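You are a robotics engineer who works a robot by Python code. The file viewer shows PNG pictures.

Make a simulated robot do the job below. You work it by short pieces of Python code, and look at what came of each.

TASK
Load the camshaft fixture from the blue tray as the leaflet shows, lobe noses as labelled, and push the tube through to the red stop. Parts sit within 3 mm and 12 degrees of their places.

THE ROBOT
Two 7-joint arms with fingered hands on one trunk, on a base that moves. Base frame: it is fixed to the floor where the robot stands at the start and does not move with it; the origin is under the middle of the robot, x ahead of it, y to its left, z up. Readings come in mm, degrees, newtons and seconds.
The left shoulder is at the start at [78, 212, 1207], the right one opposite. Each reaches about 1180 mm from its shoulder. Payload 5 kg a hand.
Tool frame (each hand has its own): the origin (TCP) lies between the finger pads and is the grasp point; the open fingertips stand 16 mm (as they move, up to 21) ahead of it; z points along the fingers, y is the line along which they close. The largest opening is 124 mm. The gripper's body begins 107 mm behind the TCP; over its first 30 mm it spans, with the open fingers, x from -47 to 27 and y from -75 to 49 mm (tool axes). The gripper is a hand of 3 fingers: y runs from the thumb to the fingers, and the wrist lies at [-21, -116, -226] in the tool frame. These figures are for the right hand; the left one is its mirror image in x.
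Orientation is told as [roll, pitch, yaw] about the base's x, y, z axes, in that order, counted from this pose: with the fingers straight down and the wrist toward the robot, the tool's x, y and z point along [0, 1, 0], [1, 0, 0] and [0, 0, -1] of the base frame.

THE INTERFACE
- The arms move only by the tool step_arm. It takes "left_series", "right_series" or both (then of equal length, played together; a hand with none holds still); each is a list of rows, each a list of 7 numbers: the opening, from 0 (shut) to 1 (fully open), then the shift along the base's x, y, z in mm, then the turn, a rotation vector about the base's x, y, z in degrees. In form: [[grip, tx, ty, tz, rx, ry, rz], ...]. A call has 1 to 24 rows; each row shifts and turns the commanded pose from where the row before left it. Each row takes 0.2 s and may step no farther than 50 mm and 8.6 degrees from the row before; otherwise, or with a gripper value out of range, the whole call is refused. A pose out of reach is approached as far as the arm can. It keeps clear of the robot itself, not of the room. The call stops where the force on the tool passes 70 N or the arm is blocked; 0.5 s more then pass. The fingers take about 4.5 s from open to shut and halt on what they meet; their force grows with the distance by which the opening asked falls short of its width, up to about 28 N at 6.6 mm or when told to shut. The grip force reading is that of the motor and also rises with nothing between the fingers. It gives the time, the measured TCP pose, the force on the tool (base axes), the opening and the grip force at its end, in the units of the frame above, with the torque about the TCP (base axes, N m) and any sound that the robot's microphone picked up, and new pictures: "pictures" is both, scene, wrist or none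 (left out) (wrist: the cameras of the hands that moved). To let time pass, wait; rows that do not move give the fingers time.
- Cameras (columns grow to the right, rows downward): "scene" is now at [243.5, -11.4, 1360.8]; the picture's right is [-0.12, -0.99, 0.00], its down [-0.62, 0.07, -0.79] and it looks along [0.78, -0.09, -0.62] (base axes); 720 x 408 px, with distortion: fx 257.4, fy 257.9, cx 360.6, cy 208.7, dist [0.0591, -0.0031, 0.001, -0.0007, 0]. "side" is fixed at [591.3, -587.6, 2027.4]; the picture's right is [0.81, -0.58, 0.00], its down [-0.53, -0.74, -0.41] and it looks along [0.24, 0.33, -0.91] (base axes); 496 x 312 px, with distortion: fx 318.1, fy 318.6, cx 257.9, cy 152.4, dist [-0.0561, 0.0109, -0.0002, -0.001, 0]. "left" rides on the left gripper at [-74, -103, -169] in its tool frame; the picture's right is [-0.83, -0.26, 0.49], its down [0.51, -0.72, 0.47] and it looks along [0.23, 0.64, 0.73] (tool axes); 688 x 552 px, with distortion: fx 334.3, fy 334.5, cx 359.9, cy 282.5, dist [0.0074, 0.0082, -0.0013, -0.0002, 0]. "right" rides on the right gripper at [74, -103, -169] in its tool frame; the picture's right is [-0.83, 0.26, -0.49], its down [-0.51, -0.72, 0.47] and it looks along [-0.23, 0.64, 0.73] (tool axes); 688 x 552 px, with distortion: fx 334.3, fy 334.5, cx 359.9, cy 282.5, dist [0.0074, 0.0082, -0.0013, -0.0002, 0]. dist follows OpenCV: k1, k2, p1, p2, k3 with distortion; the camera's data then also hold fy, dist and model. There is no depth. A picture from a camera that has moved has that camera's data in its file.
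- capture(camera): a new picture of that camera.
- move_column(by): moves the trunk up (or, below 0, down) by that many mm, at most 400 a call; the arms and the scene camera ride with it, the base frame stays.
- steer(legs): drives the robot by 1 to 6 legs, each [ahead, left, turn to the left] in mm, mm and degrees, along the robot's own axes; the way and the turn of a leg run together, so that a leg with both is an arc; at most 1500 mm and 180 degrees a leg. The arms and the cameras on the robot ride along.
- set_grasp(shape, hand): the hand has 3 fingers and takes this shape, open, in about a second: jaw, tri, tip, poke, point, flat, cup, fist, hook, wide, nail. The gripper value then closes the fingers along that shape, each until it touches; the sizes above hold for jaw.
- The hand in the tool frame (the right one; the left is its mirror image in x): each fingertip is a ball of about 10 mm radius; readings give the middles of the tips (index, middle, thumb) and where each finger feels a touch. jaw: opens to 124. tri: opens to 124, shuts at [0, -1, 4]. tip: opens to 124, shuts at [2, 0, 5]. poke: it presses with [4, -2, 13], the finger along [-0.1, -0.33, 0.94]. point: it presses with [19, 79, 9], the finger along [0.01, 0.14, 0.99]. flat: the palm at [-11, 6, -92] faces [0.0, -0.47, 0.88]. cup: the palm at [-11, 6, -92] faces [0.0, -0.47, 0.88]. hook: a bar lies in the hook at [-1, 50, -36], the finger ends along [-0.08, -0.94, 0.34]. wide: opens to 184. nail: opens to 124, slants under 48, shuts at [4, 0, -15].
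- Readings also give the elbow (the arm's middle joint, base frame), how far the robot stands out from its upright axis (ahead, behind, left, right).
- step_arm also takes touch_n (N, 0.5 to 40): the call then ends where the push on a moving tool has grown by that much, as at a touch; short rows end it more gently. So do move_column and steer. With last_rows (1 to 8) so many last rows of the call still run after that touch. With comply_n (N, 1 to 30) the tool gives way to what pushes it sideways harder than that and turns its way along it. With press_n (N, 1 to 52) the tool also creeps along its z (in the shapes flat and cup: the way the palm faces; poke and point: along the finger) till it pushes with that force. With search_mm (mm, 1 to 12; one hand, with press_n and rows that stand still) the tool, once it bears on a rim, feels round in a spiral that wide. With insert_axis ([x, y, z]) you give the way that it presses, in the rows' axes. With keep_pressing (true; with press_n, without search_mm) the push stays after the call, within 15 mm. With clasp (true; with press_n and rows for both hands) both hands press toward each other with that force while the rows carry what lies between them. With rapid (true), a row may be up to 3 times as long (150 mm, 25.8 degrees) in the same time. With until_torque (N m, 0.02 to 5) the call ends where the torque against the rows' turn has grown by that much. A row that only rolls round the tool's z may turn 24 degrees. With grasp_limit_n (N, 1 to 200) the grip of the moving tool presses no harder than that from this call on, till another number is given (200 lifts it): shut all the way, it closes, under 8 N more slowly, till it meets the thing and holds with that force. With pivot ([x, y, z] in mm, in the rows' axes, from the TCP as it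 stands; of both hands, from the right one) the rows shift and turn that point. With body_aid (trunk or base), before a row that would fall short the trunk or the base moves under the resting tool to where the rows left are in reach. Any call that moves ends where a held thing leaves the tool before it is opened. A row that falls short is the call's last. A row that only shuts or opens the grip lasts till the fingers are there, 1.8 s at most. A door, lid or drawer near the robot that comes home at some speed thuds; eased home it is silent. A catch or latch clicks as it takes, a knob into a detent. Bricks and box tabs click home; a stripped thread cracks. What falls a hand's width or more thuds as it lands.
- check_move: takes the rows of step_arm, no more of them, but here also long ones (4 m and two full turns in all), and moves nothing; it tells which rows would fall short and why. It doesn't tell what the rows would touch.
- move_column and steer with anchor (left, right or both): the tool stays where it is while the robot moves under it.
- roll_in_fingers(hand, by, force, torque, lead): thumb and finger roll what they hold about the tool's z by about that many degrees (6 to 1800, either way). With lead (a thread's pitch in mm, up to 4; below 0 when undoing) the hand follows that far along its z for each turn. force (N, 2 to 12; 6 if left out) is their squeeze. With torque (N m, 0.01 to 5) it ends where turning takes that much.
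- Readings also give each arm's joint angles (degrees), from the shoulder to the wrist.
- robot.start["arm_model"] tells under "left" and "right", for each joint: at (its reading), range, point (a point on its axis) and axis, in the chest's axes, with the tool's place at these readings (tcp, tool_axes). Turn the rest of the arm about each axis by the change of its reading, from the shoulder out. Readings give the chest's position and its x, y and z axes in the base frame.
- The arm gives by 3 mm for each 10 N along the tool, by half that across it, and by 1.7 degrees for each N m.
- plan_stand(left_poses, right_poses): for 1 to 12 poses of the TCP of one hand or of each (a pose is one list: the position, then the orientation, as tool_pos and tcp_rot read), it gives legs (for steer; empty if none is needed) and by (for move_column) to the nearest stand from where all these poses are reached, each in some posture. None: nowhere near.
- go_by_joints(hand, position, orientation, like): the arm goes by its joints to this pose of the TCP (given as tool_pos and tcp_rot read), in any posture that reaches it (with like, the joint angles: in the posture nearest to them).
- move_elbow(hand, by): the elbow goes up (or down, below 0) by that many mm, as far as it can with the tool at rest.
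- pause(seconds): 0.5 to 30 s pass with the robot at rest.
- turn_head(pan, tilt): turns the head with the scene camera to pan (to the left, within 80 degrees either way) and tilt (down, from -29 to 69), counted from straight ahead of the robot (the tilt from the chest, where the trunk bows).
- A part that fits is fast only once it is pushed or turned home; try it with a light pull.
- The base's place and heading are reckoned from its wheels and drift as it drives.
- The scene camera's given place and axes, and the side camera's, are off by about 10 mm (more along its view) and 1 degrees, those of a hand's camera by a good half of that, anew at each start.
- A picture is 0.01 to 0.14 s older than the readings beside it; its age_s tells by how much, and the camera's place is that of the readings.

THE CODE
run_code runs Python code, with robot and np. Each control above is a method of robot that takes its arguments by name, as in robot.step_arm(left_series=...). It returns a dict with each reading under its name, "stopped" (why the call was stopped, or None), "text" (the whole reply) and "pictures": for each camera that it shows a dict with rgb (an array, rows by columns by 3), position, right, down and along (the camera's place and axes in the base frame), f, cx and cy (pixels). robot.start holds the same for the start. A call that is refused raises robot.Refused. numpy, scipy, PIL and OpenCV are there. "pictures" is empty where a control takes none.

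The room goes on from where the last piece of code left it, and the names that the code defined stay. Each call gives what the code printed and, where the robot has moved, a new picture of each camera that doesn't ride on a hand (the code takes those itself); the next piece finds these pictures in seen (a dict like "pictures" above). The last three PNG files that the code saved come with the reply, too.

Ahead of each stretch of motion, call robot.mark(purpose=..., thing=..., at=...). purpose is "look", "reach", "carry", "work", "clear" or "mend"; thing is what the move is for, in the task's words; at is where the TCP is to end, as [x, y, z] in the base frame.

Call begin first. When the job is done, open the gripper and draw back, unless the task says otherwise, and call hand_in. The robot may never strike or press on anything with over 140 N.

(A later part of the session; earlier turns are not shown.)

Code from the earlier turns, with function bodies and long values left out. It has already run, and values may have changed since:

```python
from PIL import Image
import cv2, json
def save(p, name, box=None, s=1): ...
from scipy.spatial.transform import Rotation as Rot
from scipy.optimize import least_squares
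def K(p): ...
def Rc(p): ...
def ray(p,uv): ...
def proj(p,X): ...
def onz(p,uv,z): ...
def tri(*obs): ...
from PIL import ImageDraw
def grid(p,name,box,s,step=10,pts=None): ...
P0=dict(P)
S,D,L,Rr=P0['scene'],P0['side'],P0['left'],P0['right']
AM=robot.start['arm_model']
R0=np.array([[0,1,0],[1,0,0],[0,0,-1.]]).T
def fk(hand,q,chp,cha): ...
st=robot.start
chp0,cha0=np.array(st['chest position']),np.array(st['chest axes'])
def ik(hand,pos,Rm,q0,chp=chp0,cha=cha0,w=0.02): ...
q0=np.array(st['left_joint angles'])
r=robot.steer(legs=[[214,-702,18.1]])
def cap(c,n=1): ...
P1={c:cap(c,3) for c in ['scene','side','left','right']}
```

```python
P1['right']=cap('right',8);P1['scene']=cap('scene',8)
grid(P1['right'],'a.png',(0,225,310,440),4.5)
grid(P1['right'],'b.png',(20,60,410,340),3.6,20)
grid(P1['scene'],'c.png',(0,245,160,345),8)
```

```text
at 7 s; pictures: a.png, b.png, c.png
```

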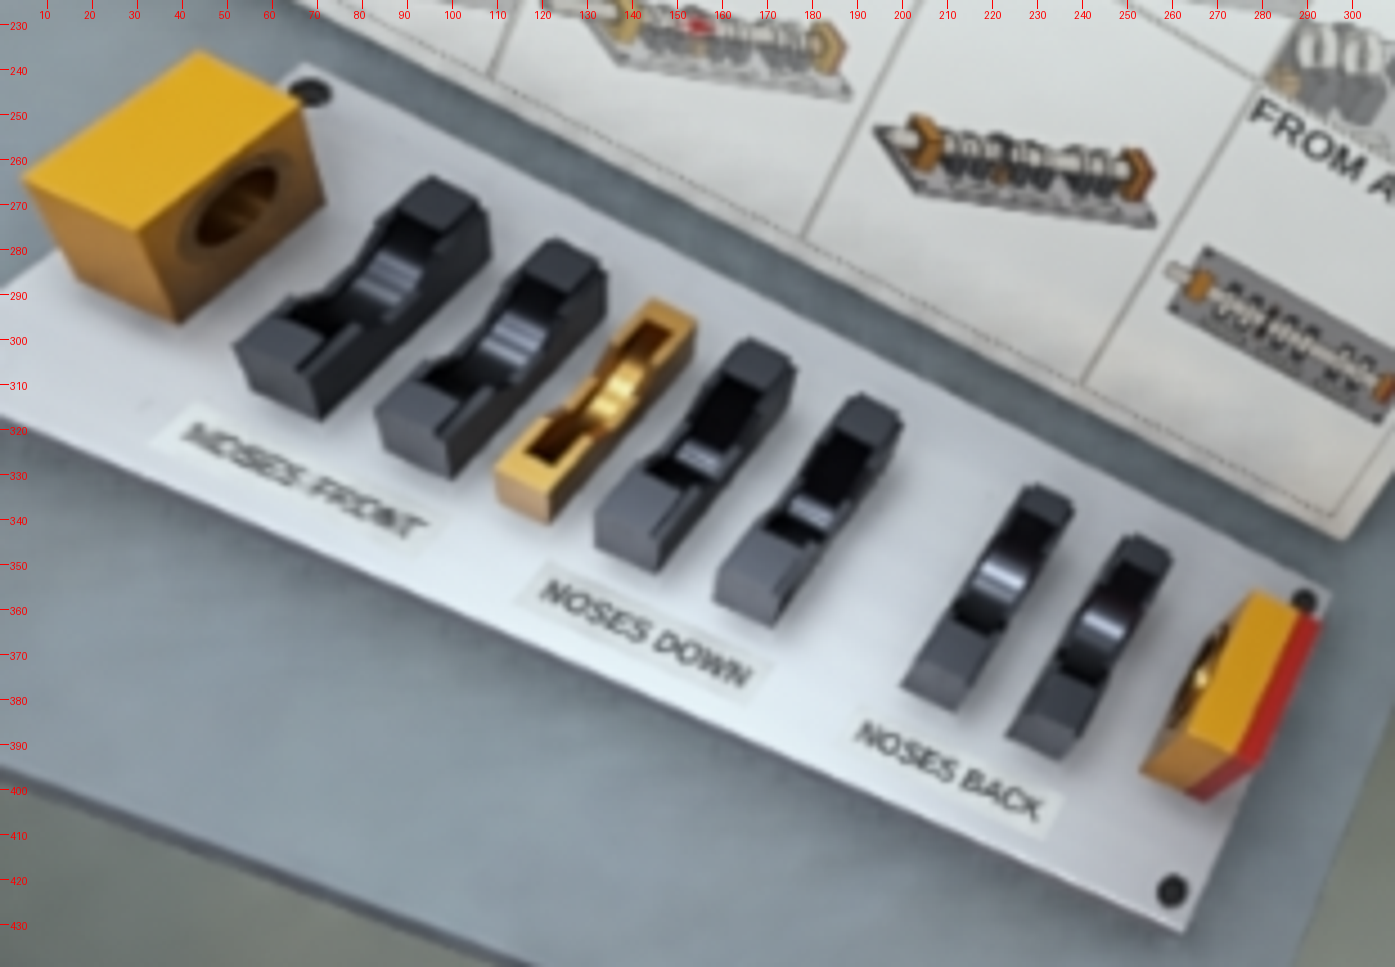

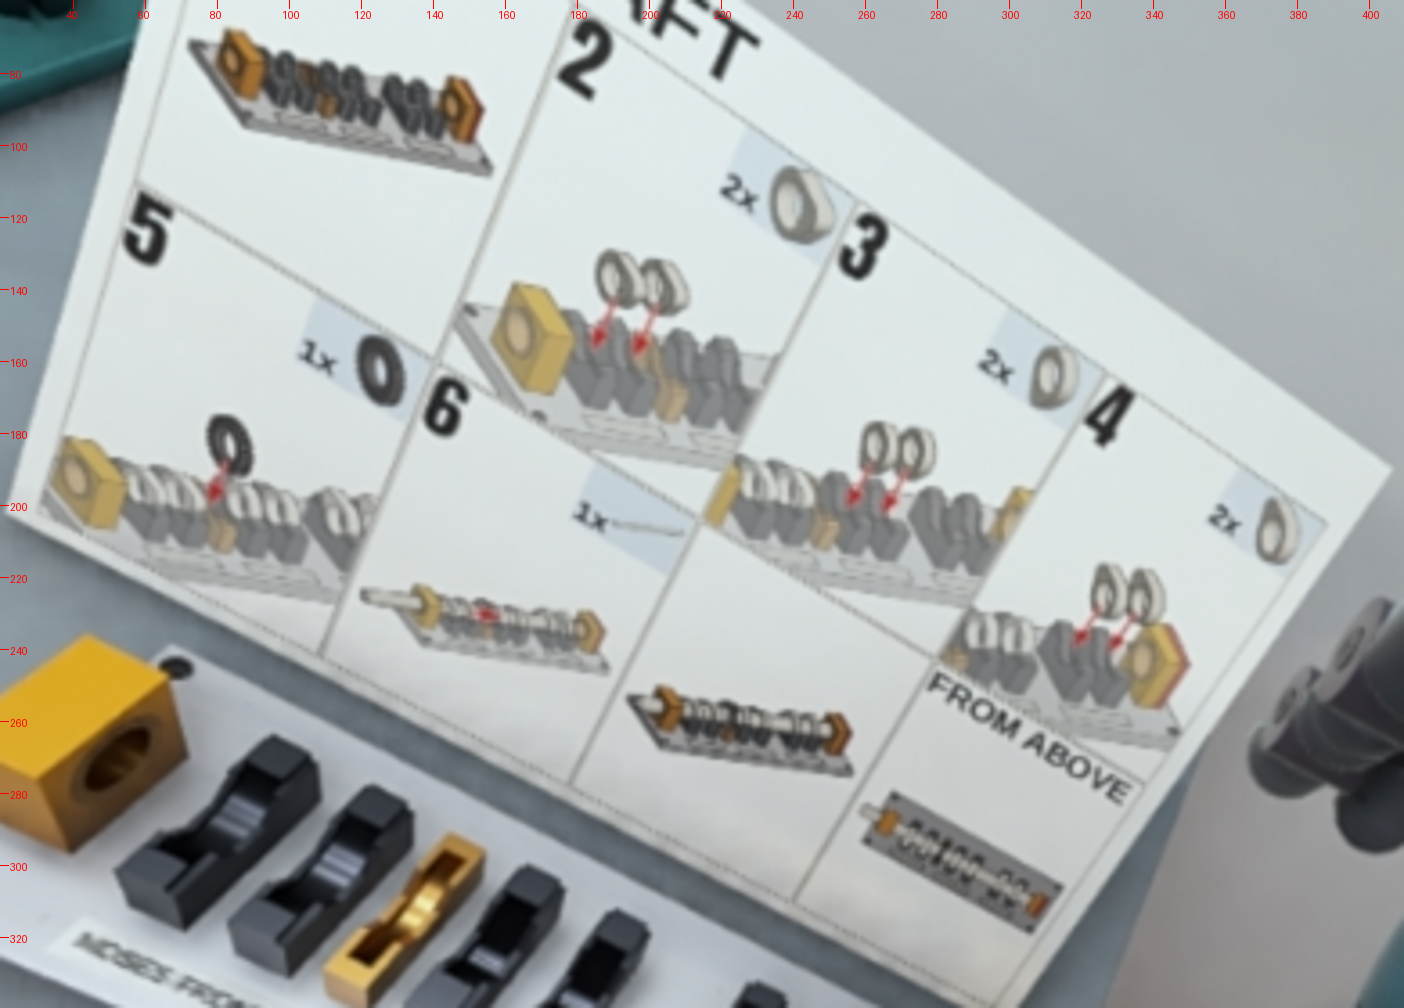

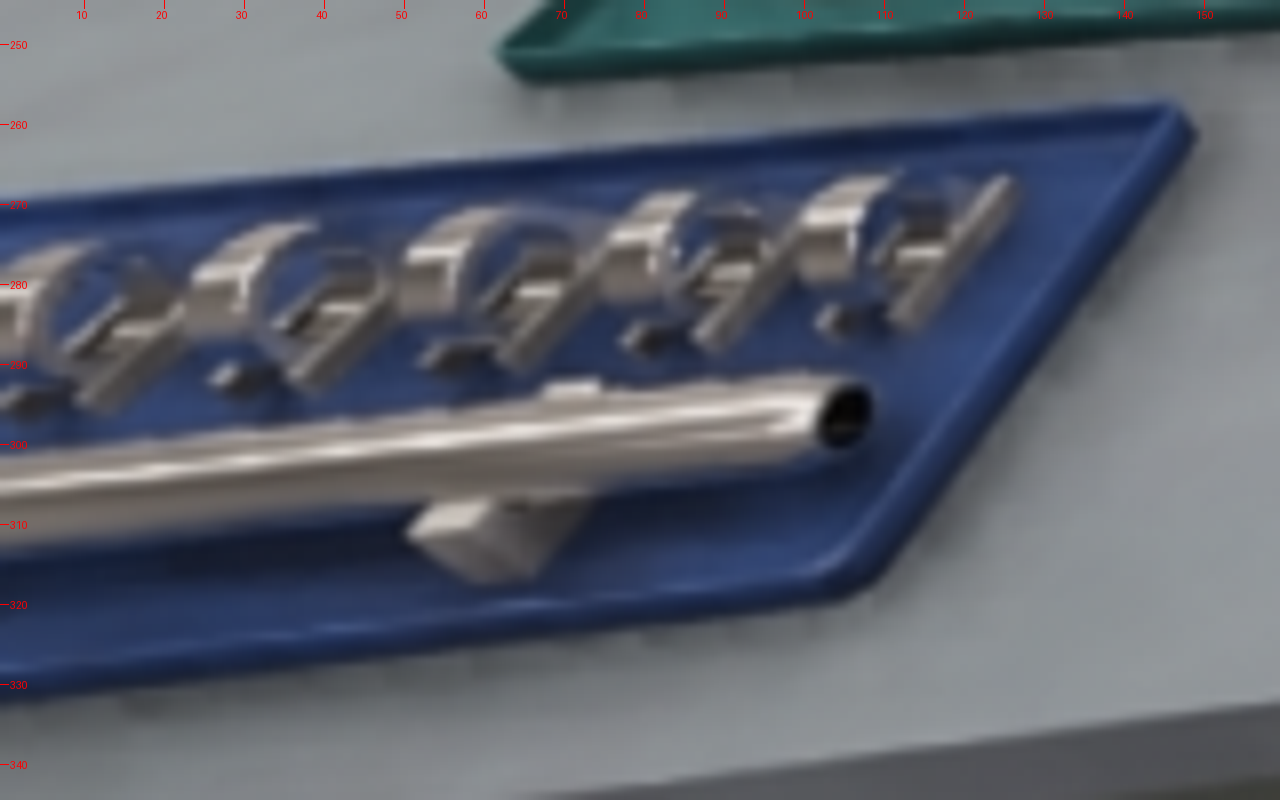

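```python
HD=17.8
RW=Rot.from_euler('z',HD,degrees=True).as_matrix(); OW=np.array([322.9,-655.5,0])
def W(X): return (np.array(X,float)-OW)@RW      # base -> work frame
def B(X): return np.array(X,float)@RW.T+OW
def Wp(p):
    q=dict(p); q['position']=W(p['position'])
    for k in('right','down','along'): q[k]=np.array(p[k])@RW
    return q
W0={k:Wp(v) for k,v in P0.items()}; W1={k:Wp(v) for k,v in P1.items()}
def rect(p,o,ex,ey,w,h,s):
    # image of plane: origin o top-left, ex right, ey down, w,h mm, s px/mm
    xs,ys=np.meshgrid((np.arange(int(w*s))+.5)/s,(np.arange(int(h*s))+.5)/s)
    X=np.array(o,float)+xs[...,None]*np.array(ex,float)+ys[...,None]*np.array(ey,float)
    Xc=(X.reshape(-1,3)-p['position'])@Rc(p); x=Xc[:,0]/Xc[:,2];y=Xc[:,1]/Xc[:,2]
    k1,k2,p1,p2,k3=p['dist']; r2=x*x+y*y; f=1+k1*r2+k2*r2*r2
    u=(x*f+2*p1*x*y+p2*(r2+2*x*x))*p['f']+p['cx']; v=(y*f+p1*(r2+2*y*y)+2*p2*x*y)*p['fy']+p['cy']
    return cv2.remap(p['rgb'],u.reshape(xs.shape).astype(np.float32),v.reshape(xs.shape).astype(np.float32),cv2.INTER_CUBIC)
grid(P1['scene'],'a.png',(315,220,485,295),8)
grid(P1['scene'],'b.png',(275,110,465,250),6)
# leaflet through a homography
und=lambda p,uv: cv2.undistortPoints(np.array([uv],float),K(p),np.array(p['dist']),P=K(p))[0]
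for k in W1: print(k,W1[k]['position'],W1[k]['along'])
print(tri((W0['left'],(629.5,276.3)),(W0['right'],(133.5,192.8)),(W1['scene'],(124.5,266.7))))
print(tri((W0['left'],(671.5,296.5)),(W0['right'],(123.3,214)),(W1['scene'],(111,283))))
grid(P1['left'],'c.png',(230,470,420,552),7)
```

```text
scene [ 242.5   -17.05 1360.7 ] [ 0.78 -0.09 -0.62]
side [ 276.31  -17.4  2027.4 ] [ 0.33  0.24 -0.91]
left [ 665.46  212.65 1354.8 ] [ 0.64  0.23 -0.73]
right [ 505.08 -226.02 1365.3 ] [ 0.64 -0.23 -0.73]
(array([718.53, 483.61, 864.  ]), [array([1.7, 2.9]), array([ 0.5, -0.5]), array([ 1. , -1.2])])
(array([671.93, 483.17, 865.06]), [array([1.8, 2.3]), array([ 0.1, -0.6]), array([ 1.2, -1. ])])
at 7 s; pictures: a.png, b.png, c.png
```

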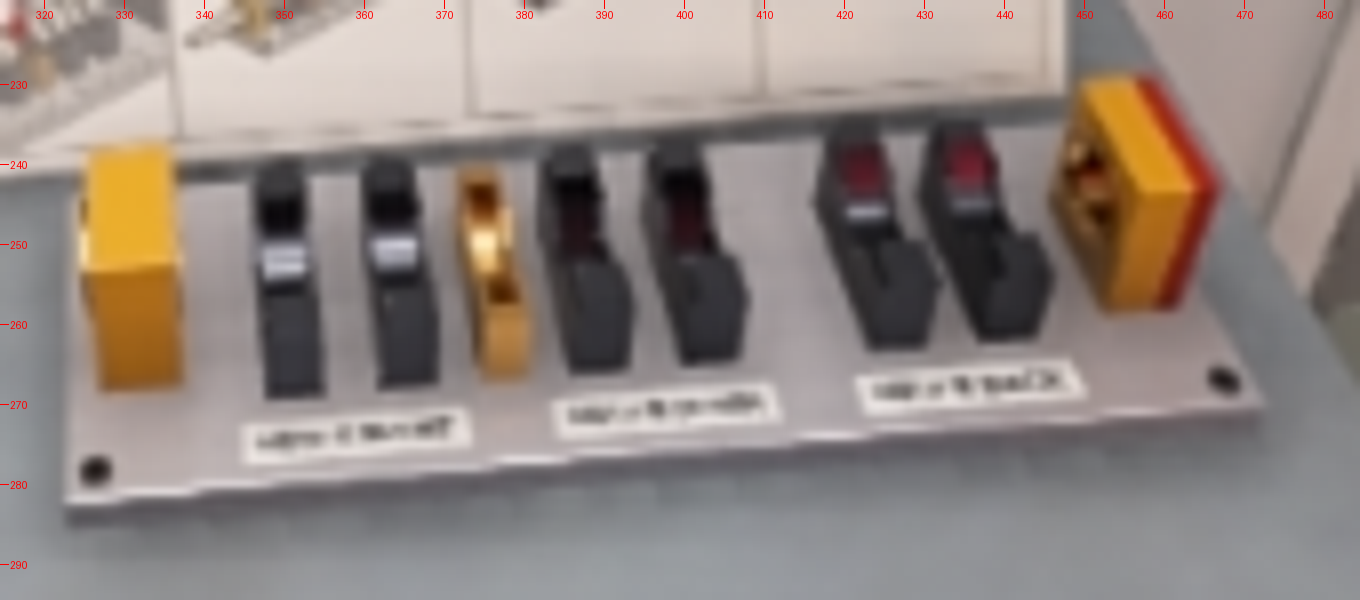

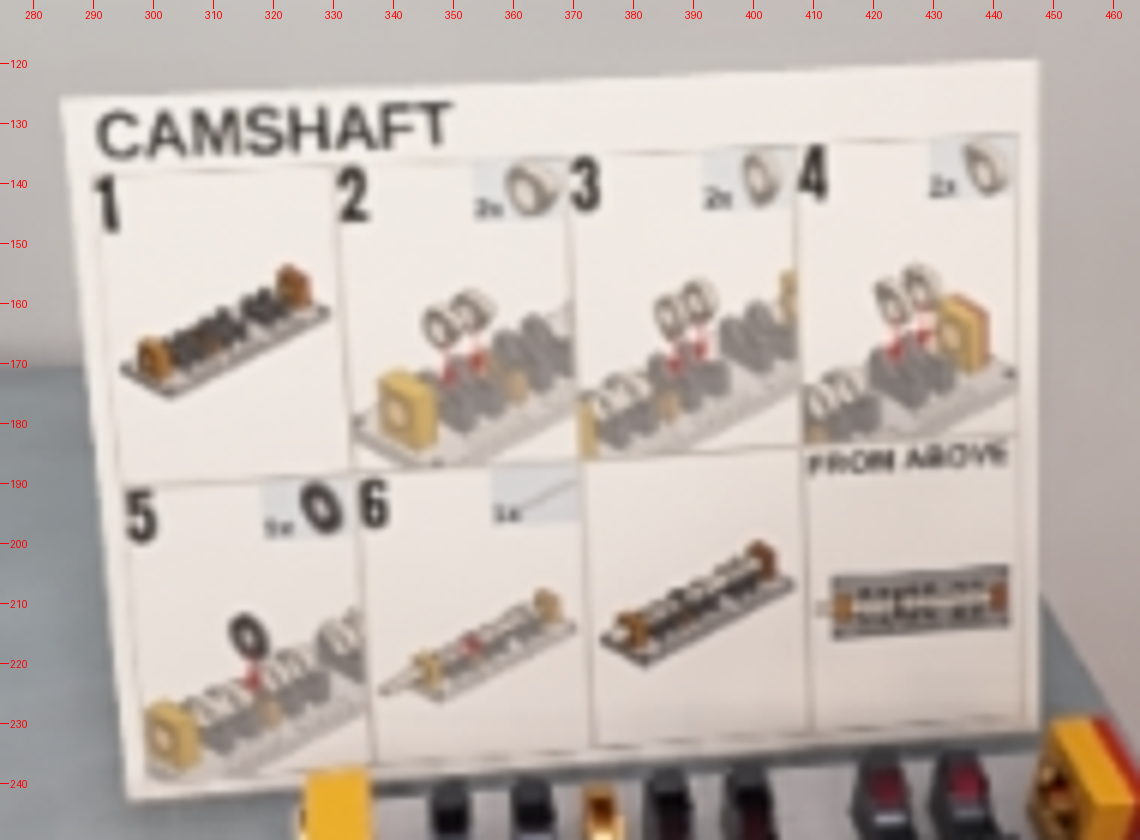

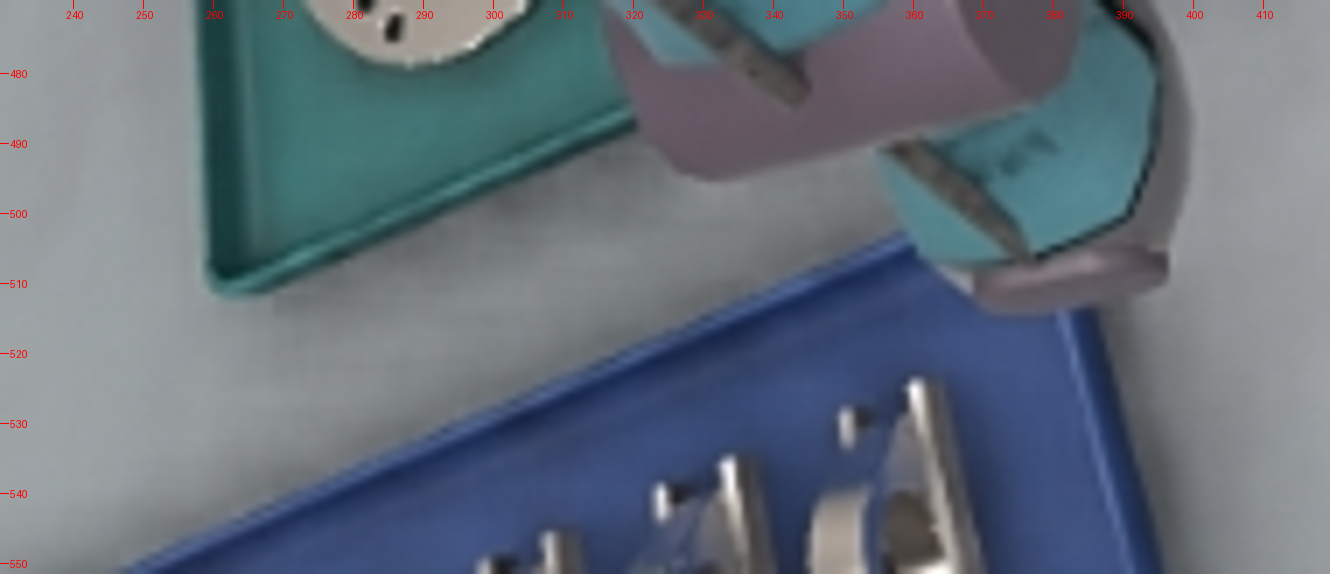

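```python
def rgrid(img,x0,y0,s,sx=1,sy=-1,step=10):
    im=Image.fromarray(img); d=ImageDraw.Draw(im); h,w=img.shape[:2]
    for k in range(-300,300):
        val=k*step; X=(val-x0)*sx*s
        if 0<X<w: d.line([X,0,X,7],fill=(255,0,0)); d.text((X-8,8),str(val),fill=(255,0,0))
        Y=(val-y0)*sy*s
        if 0<Y<h: d.line([0,Y,7,Y],fill=(255,0,0)); d.text((9,Y-5),str(val),fill=(255,0,0))
    return np.array(im)
def sideview(p,y,x0,z0,w,h,s=6): return rgrid(rect(p,[x0,y,z0],[1,0,0],[0,0,-1],w,h,s),x0,z0,s)
def topview(p,z,x0,y0,w,h,s=4): return rgrid(rect(p,[x0,y0,z],[0,-1,0],[-1,0,0],w,h,s),y0,x0,s,-1,-1)
row1=np.hstack([sideview(W1['scene'],487+45*i,660,905,75,60) for i in range(3)])
row2=np.hstack([sideview(W0['right'],487+90,660,905,75,60),sideview(W0['left'],499,660,905,75,60),sideview(W1['left'],487,660,905,75,60)])
save(np.vstack([row1,row2]),'a.png')
S1,R1=W1['scene'],W1['right']
for n,a,b in [('screw nr',(467.3,266.8),(259.8,422.3)),('blk top nl',(324.6,253),(4,264)),('blk top nr',(336.7,252.3),(29.3,275.8)),('blk top fl',(325.3,237.8),(43.7,235.3)),('blk top fr',(336,237.3),(66.8,247.5)),('blk bot nr',(337,267.6),(39,296.5)),('blk2 top nl',(456.5,243.4),(262.3,388.5)),('red top nr',(467,242.7),(278.5,394.5)),('blk2 top fl',(448.5,229.3),(278.5,355.5)),('blk2 bot nl',(453,258.2),(252.7,395.8)),('plate nr',(472.3,270),(262.3,431.8)),('leaf bl',(295.6,242.6),(21.5,202.5)),('leaf tr',(447.5,119.3),(406,189.5))]:
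    print(n,tri((S1,a),(R1,b)))
save(topview(R1,872,750,50,370,150,4),'b.png')
```

```text
screw nr (array([ 626.35, -322.51,  851.65]), [array([-1.6, -0.7]), array([1.1, 2.6])])
blk top nl (array([654.76,  19.32, 911.02]), [array([-0.2, -0.2]), array([0.3, 0.7])])
blk top nr (array([653.2 ,  -7.65, 912.81]), [array([-0.6, -0.6]), array([0.7, 1.8])])
blk top fl (array([702.24,  17.67, 913.82]), [array([-0.4, -0.4]), array([0.5, 1.3])])
blk top fr (array([701.7 ,  -8.23, 913.21]), [array([-0.5, -0.5]), array([0.5, 1.4])])
blk bot nr (array([654.49,  -5.47, 856.65]), [array([-0.5, -0.5]), array([0.5, 1.4])])
blk2 top nl (array([ 652.43, -294.9 ,  908.68]), [array([-0.9, -0.4]), array([0.6, 1.6])])
red top nr (array([ 653.51, -319.6 ,  908.29]), [array([-1.7, -0.7]), array([1.1, 2.8])])
blk2 top fl (array([ 703.56, -295.48,  907.73]), [array([-0.9, -0.5]), array([0.6, 1.7])])
blk2 bot nl (array([ 653.08, -296.26,  856.13]), [array([-1.7, -0.8]), array([1.1, 2.8])])
plate nr (array([ 617.22, -331.66,  849.44]), [array([-1.5, -0.7]), array([1. , 2.4])])
leaf bl (array([758.15, 102.58, 850.1 ]), [array([-0.2, -0.2]), array([0.3, 0.7])])
leaf tr (array([ 898.23, -321.47, 1121.88]), [array([-1. , -1.1]), array([0.1, 3. ])])
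at 7 s; pictures: a.png, b.png
```

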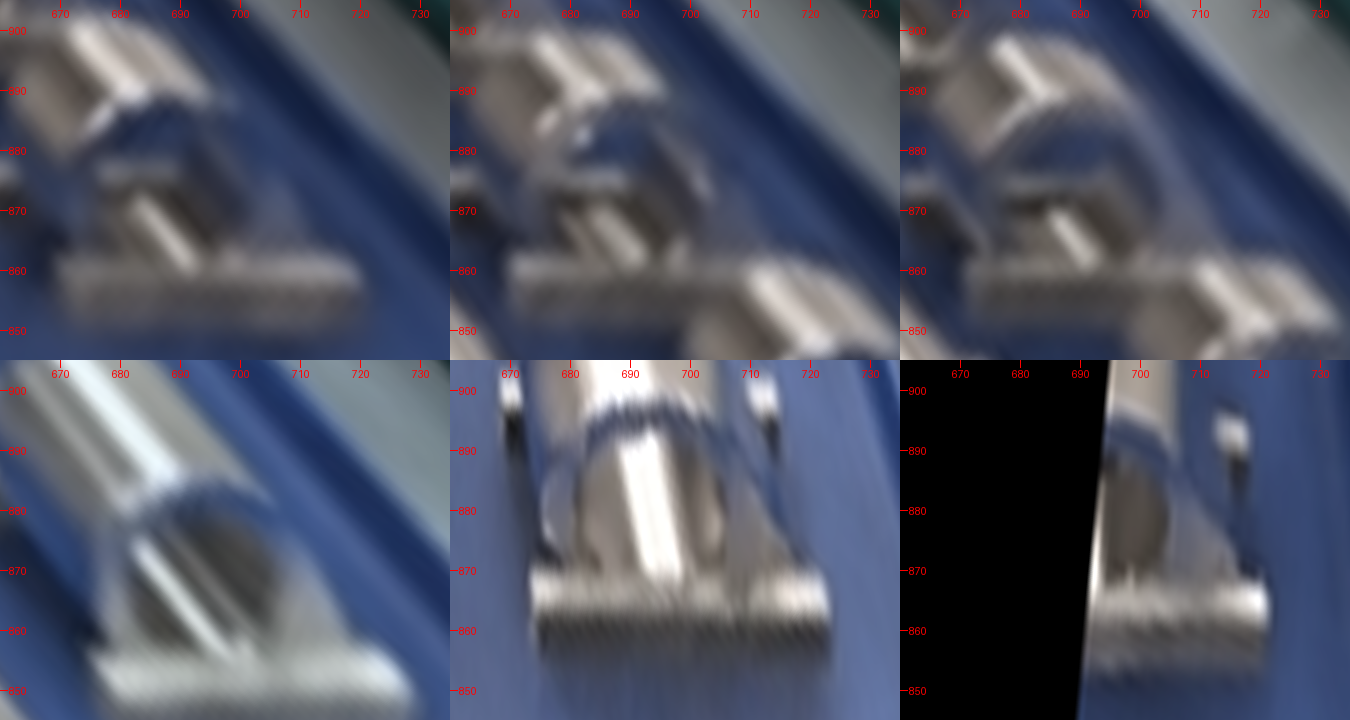

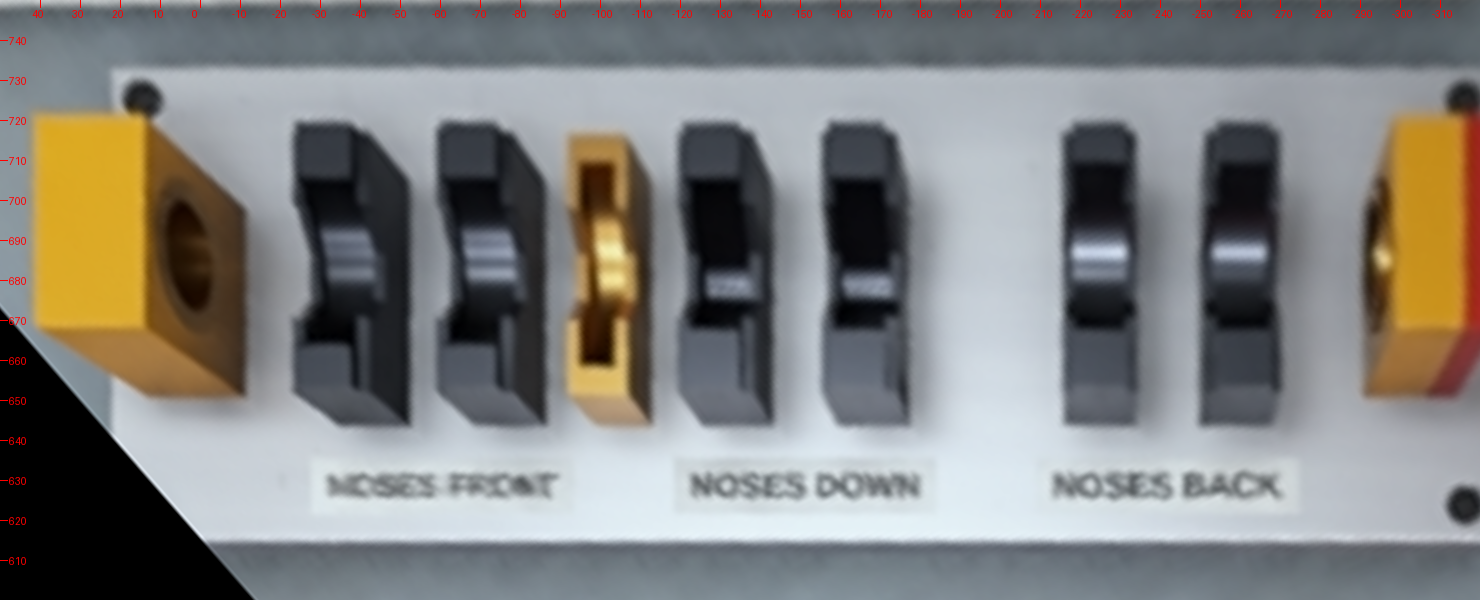

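```python
Rb=Wp(cap('right',24)); W1['right']=Rb; R1=Rb
bl=np.array([758.15,102.58,850.1]); tr=np.array([898.23,-321.47,1121.88])
def onplane(p,uv,o,n):
    c,d=ray(p,uv); return c+d*((np.array(o)-c)@n)/(d@n)
up=np.array([140,0,272.]);up/=np.linalg.norm(up); nrm=np.cross(up,[0,1,0])
print([onplane(R1,uv,bl,nrm) for uv in [(21.5,202.5),(406,189.5),(298,344.5)]])
tl=bl+up*306
img=rect(R1,tl,[0,-1,0],-up,430,310,6)
def sharpen(im,sig,a): 
    f=im.astype(np.float32); return np.clip(f+a*(f-cv2.GaussianBlur(f,(0,0),sig)),0,255).astype(np.uint8)
img=sharpen(img,7,1.2)
save(img[150:1000,600:1950],'a.png'); save(img[150:1000,1250:2580],'b.png'); save(img[950:1860,0:2580],'c.png',s=.65)
```

```text
[array([758.52, 103.06, 850.82]), array([ 899.48, -318.88, 1124.68]), array([ 760.87, -322.72,  855.38])]
at 7 s; pictures: a.png, b.png, c.png
```

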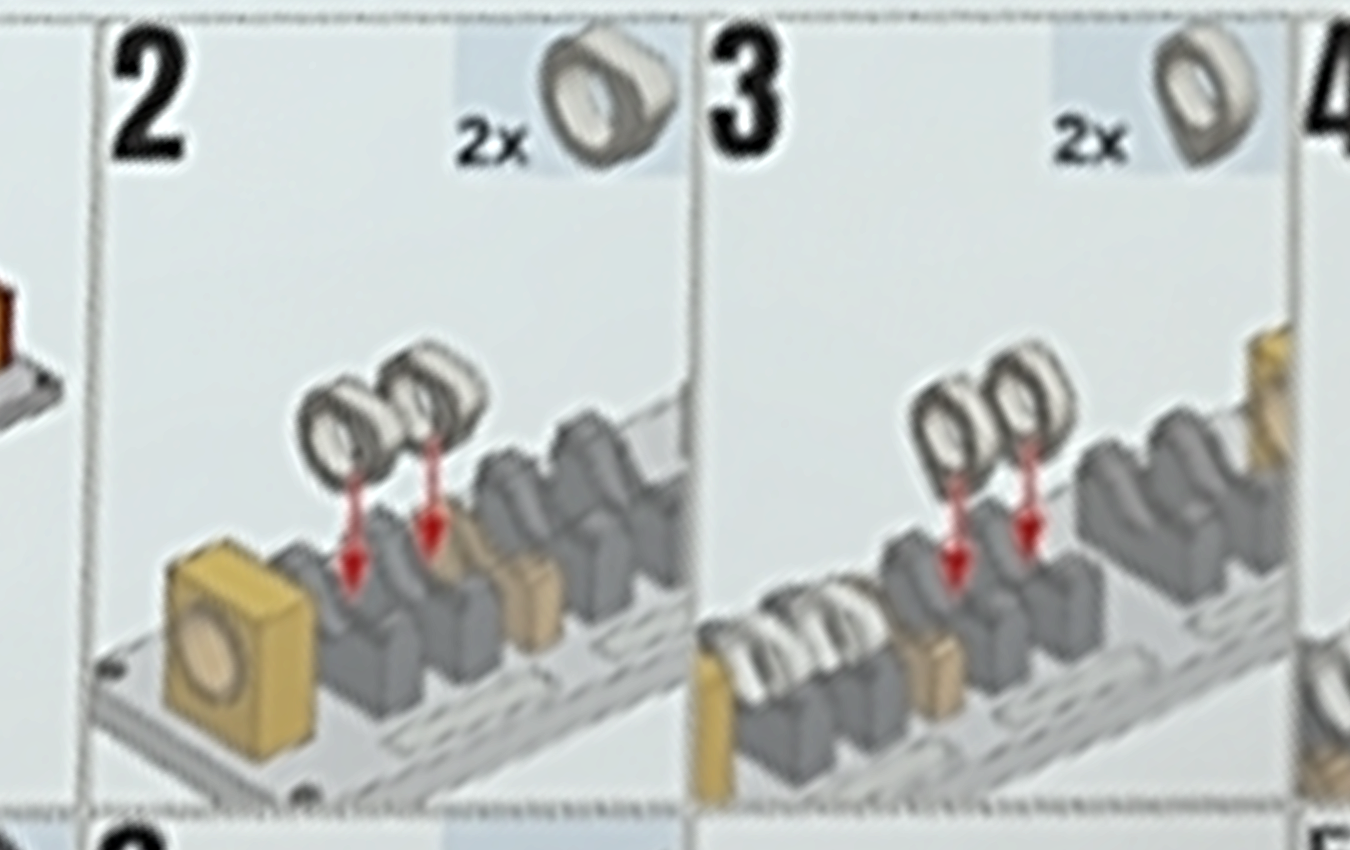

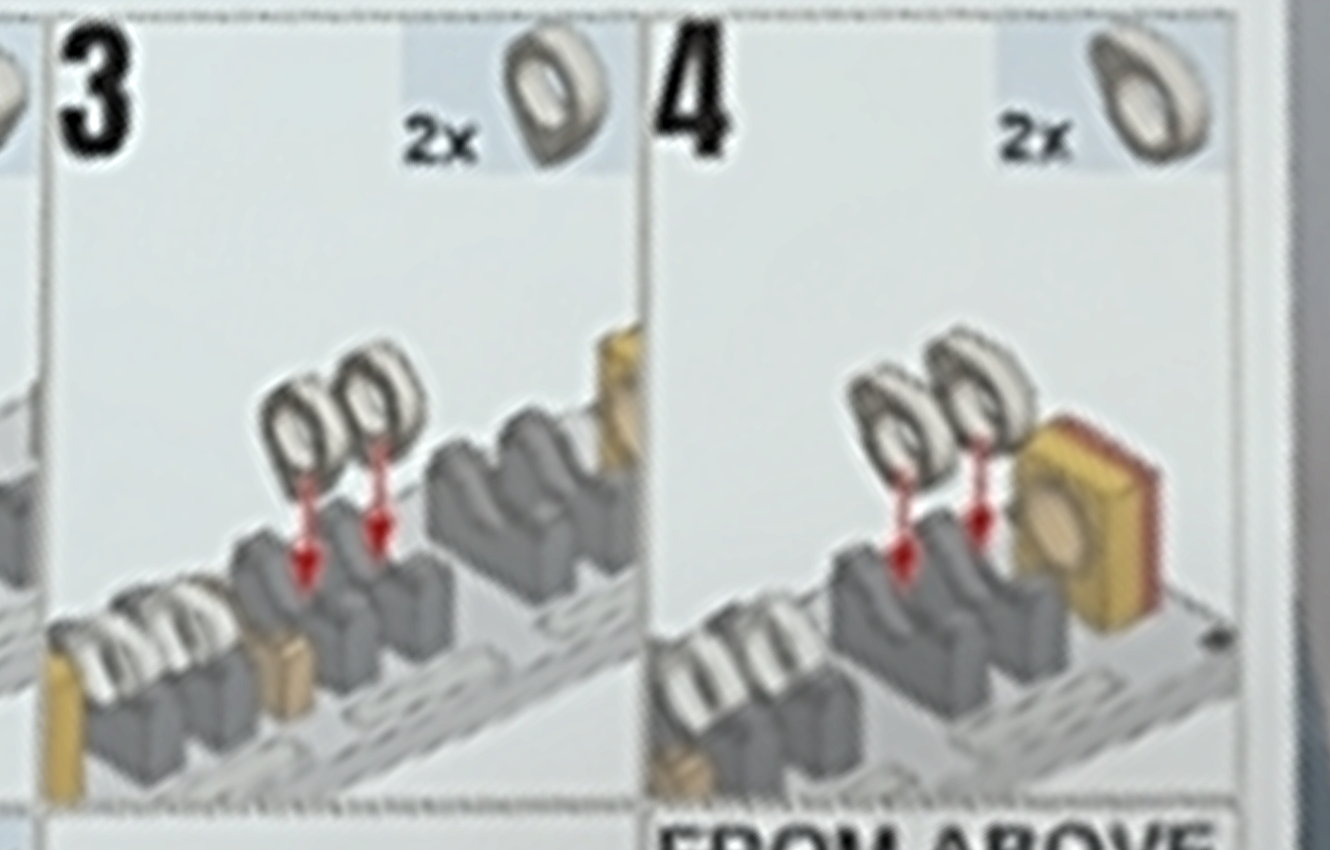

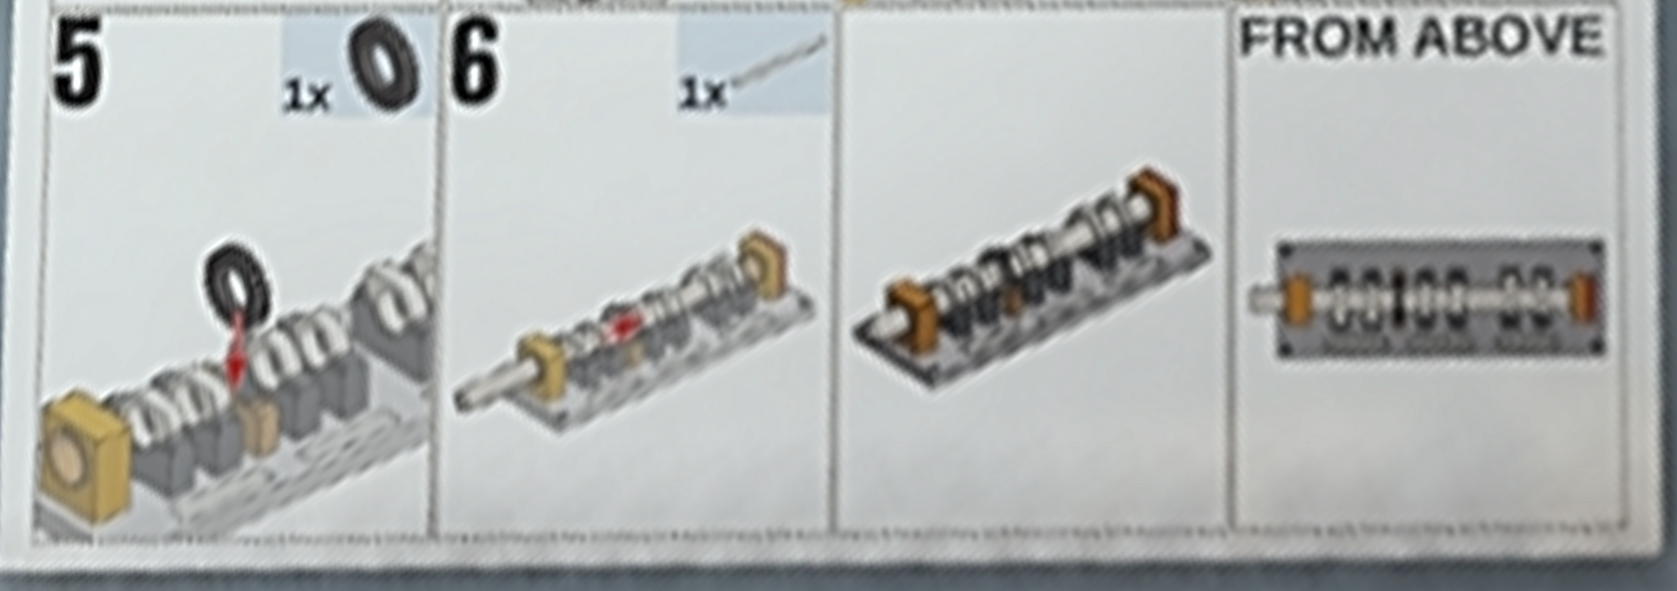

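```python
def RT(yaw,lean,roll=0): return Rot.from_euler('zyx',[yaw,lean,roll],degrees=True).as_matrix()@R0
rng=np.random.default_rng(0)
lo,hi=np.array(AM['left']['range']).T
def path_ik(hand,q,poses,n=8,verbose=True):
    p0,Rq,_=fk(hand,q,chp0,cha0)
    for name,pos,yaw,lean in poses:
        Rm=RT(yaw,lean); dv=Rot.from_matrix(Rm@Rq.T).as_rotvec(); emax=0
        for i in range(1,n+1):
            q,e=ik(hand,p0+(np.array(pos)-p0)*i/n,Rot.from_rotvec(dv*i/n).as_matrix()@Rq,q); emax=max(e,emax)
        p0,Rq=np.array(pos,float),Rm
        pts=fk(hand,q,chp0,cha0)[2]
        if verbose: print(name,yaw,lean,q.round(0),'err',round(e,1),round(emax,1),'elbow',pts[3].round(0),'wrist',pts[5].round(0))
    return q
q=path_ik('left',q0,[('pickF',[700,495,885],90,40),('mid',[680,250,980],0,10),('placeF',[672,-38,900],-90,18),('mid',[680,250,980],0,10),('pickF',[700,540,885],90,40),('pickF',[700,675,885],90,40),('pickF',[700,720,885],90,40),('mid',[680,250,980],0,10),('placeF',[672,-72,900],-90,18),
 ('pickD',[680,585,885],-90,-45),('placeD',[678,-130,900],-90,17),('pickB',[700,540,885],-90,15),('placeB',[684,-260,900],-90,-43),('gear',[690,790,885],0,0),('gearp',[678,-102,890],0,0)])
```

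```text
pickF 90 40 [ 130.   42. -128.   73.   86. -112.  101.] err 0.0 0.0 elbow [ 448.  513. 1255.] wrist [ 829.  379. 1071.]
mid 0 10 [ 141.   60. -114.  119.   73.  -66.   63.] err 0.0 0.0 elbow [ 330.  611. 1290.] wrist [ 605.  271. 1222.]
placeF -90 18 [114.  32. -93.  90. 122. -62. -37.] err 0.0 0.0 elbow [ 502.  432. 1161.] wrist [ 762.   78. 1108.]
mid 0 10 [ 135.   61. -107.  119.   71.  -70.   62.] err 0.0 0.0 elbow [ 330.  615. 1267.] wrist [ 605.  271. 1222.]
pickF 90 40 [ 129.   45. -125.   71.   82. -112.   97.] err 0.0 0.0 elbow [ 435.  530. 1244.] wrist [ 829.  424. 1071.]
pickF 90 40 [ 128.   48. -128.   58.   77. -105.   82.] err 0.0 0.0 elbow [ 417.  550. 1234.] wrist [ 829.  559. 1071.]
pickF 90 40 [ 127.   48. -129.   52.   76. -102.   77.] err 0.0 0.0 elbow [ 417.  550. 1226.] wrist [ 829.  604. 1071.]
mid 0 10 [ 140.   61. -113.  119.   73.  -67.   62.] err 0.0 0.0 elbow [ 330.  612. 1287.] wrist [ 605.  271. 1222.]
placeF -90 18 [113.  28. -93.  88. 120. -62. -35.] err 0.0 0.0 elbow [ 513.  407. 1155.] wrist [ 762.   44. 1108.]
pickD -90 -45 [ 102.   90.  -90.   93.  147.  -42. -137.] err 0.0 0.0 elbow [ 114.  690. 1195.] wrist [ 536.  701. 1060.]
placeD -90 17 [115.  22. -95.  85. 121. -59. -33.] err 0.0 0.0 elbow [ 533.  359. 1166.] wrist [ 764.  -14. 1109.]
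pickB -90 15 [112.  60. -92.  59. 128. -95. -88.] err 0.0 0.0 elbow [ 344.  609. 1169.] wrist [ 779.  656. 1097.]
placeB -90 -43 [103.  15. -89. 108.  31. -56.   1.] err 0.0 0.0 elbow [ 531.  299. 1075.] wrist [ 546. -144. 1079.]
gear 0 0 [ 96.  84. -76.  73. 101. -45. -17.] err 0.0 0.0 elbow [ 156.  684. 1182.] wrist [ 574.  811. 1111.]
gearp 0 0 [101.  22. -81. 112.  37. -95.  84.] err 0.0 0.0 elbow [ 512.  356. 1064.] wrist [ 562.  -81. 1116.]
at 7 s; pictures: none, as the robot has not moved
```

```python
save(topview(W0['left'],880,740,830,240,160,5.5),'a.png')
save(topview(R1,880,730,-15,170,100,8),'b.png')
g=lambda im:(255*(im/255.)**0.55).astype(np.uint8)
Rg=dict(R1);Rg['rgb']=g(R1['rgb'])
grid(Rg,'c.png',(45,255,205,370),8.5)
```

```text
at 7 s; pictures: a.png, b.png, c.png
```

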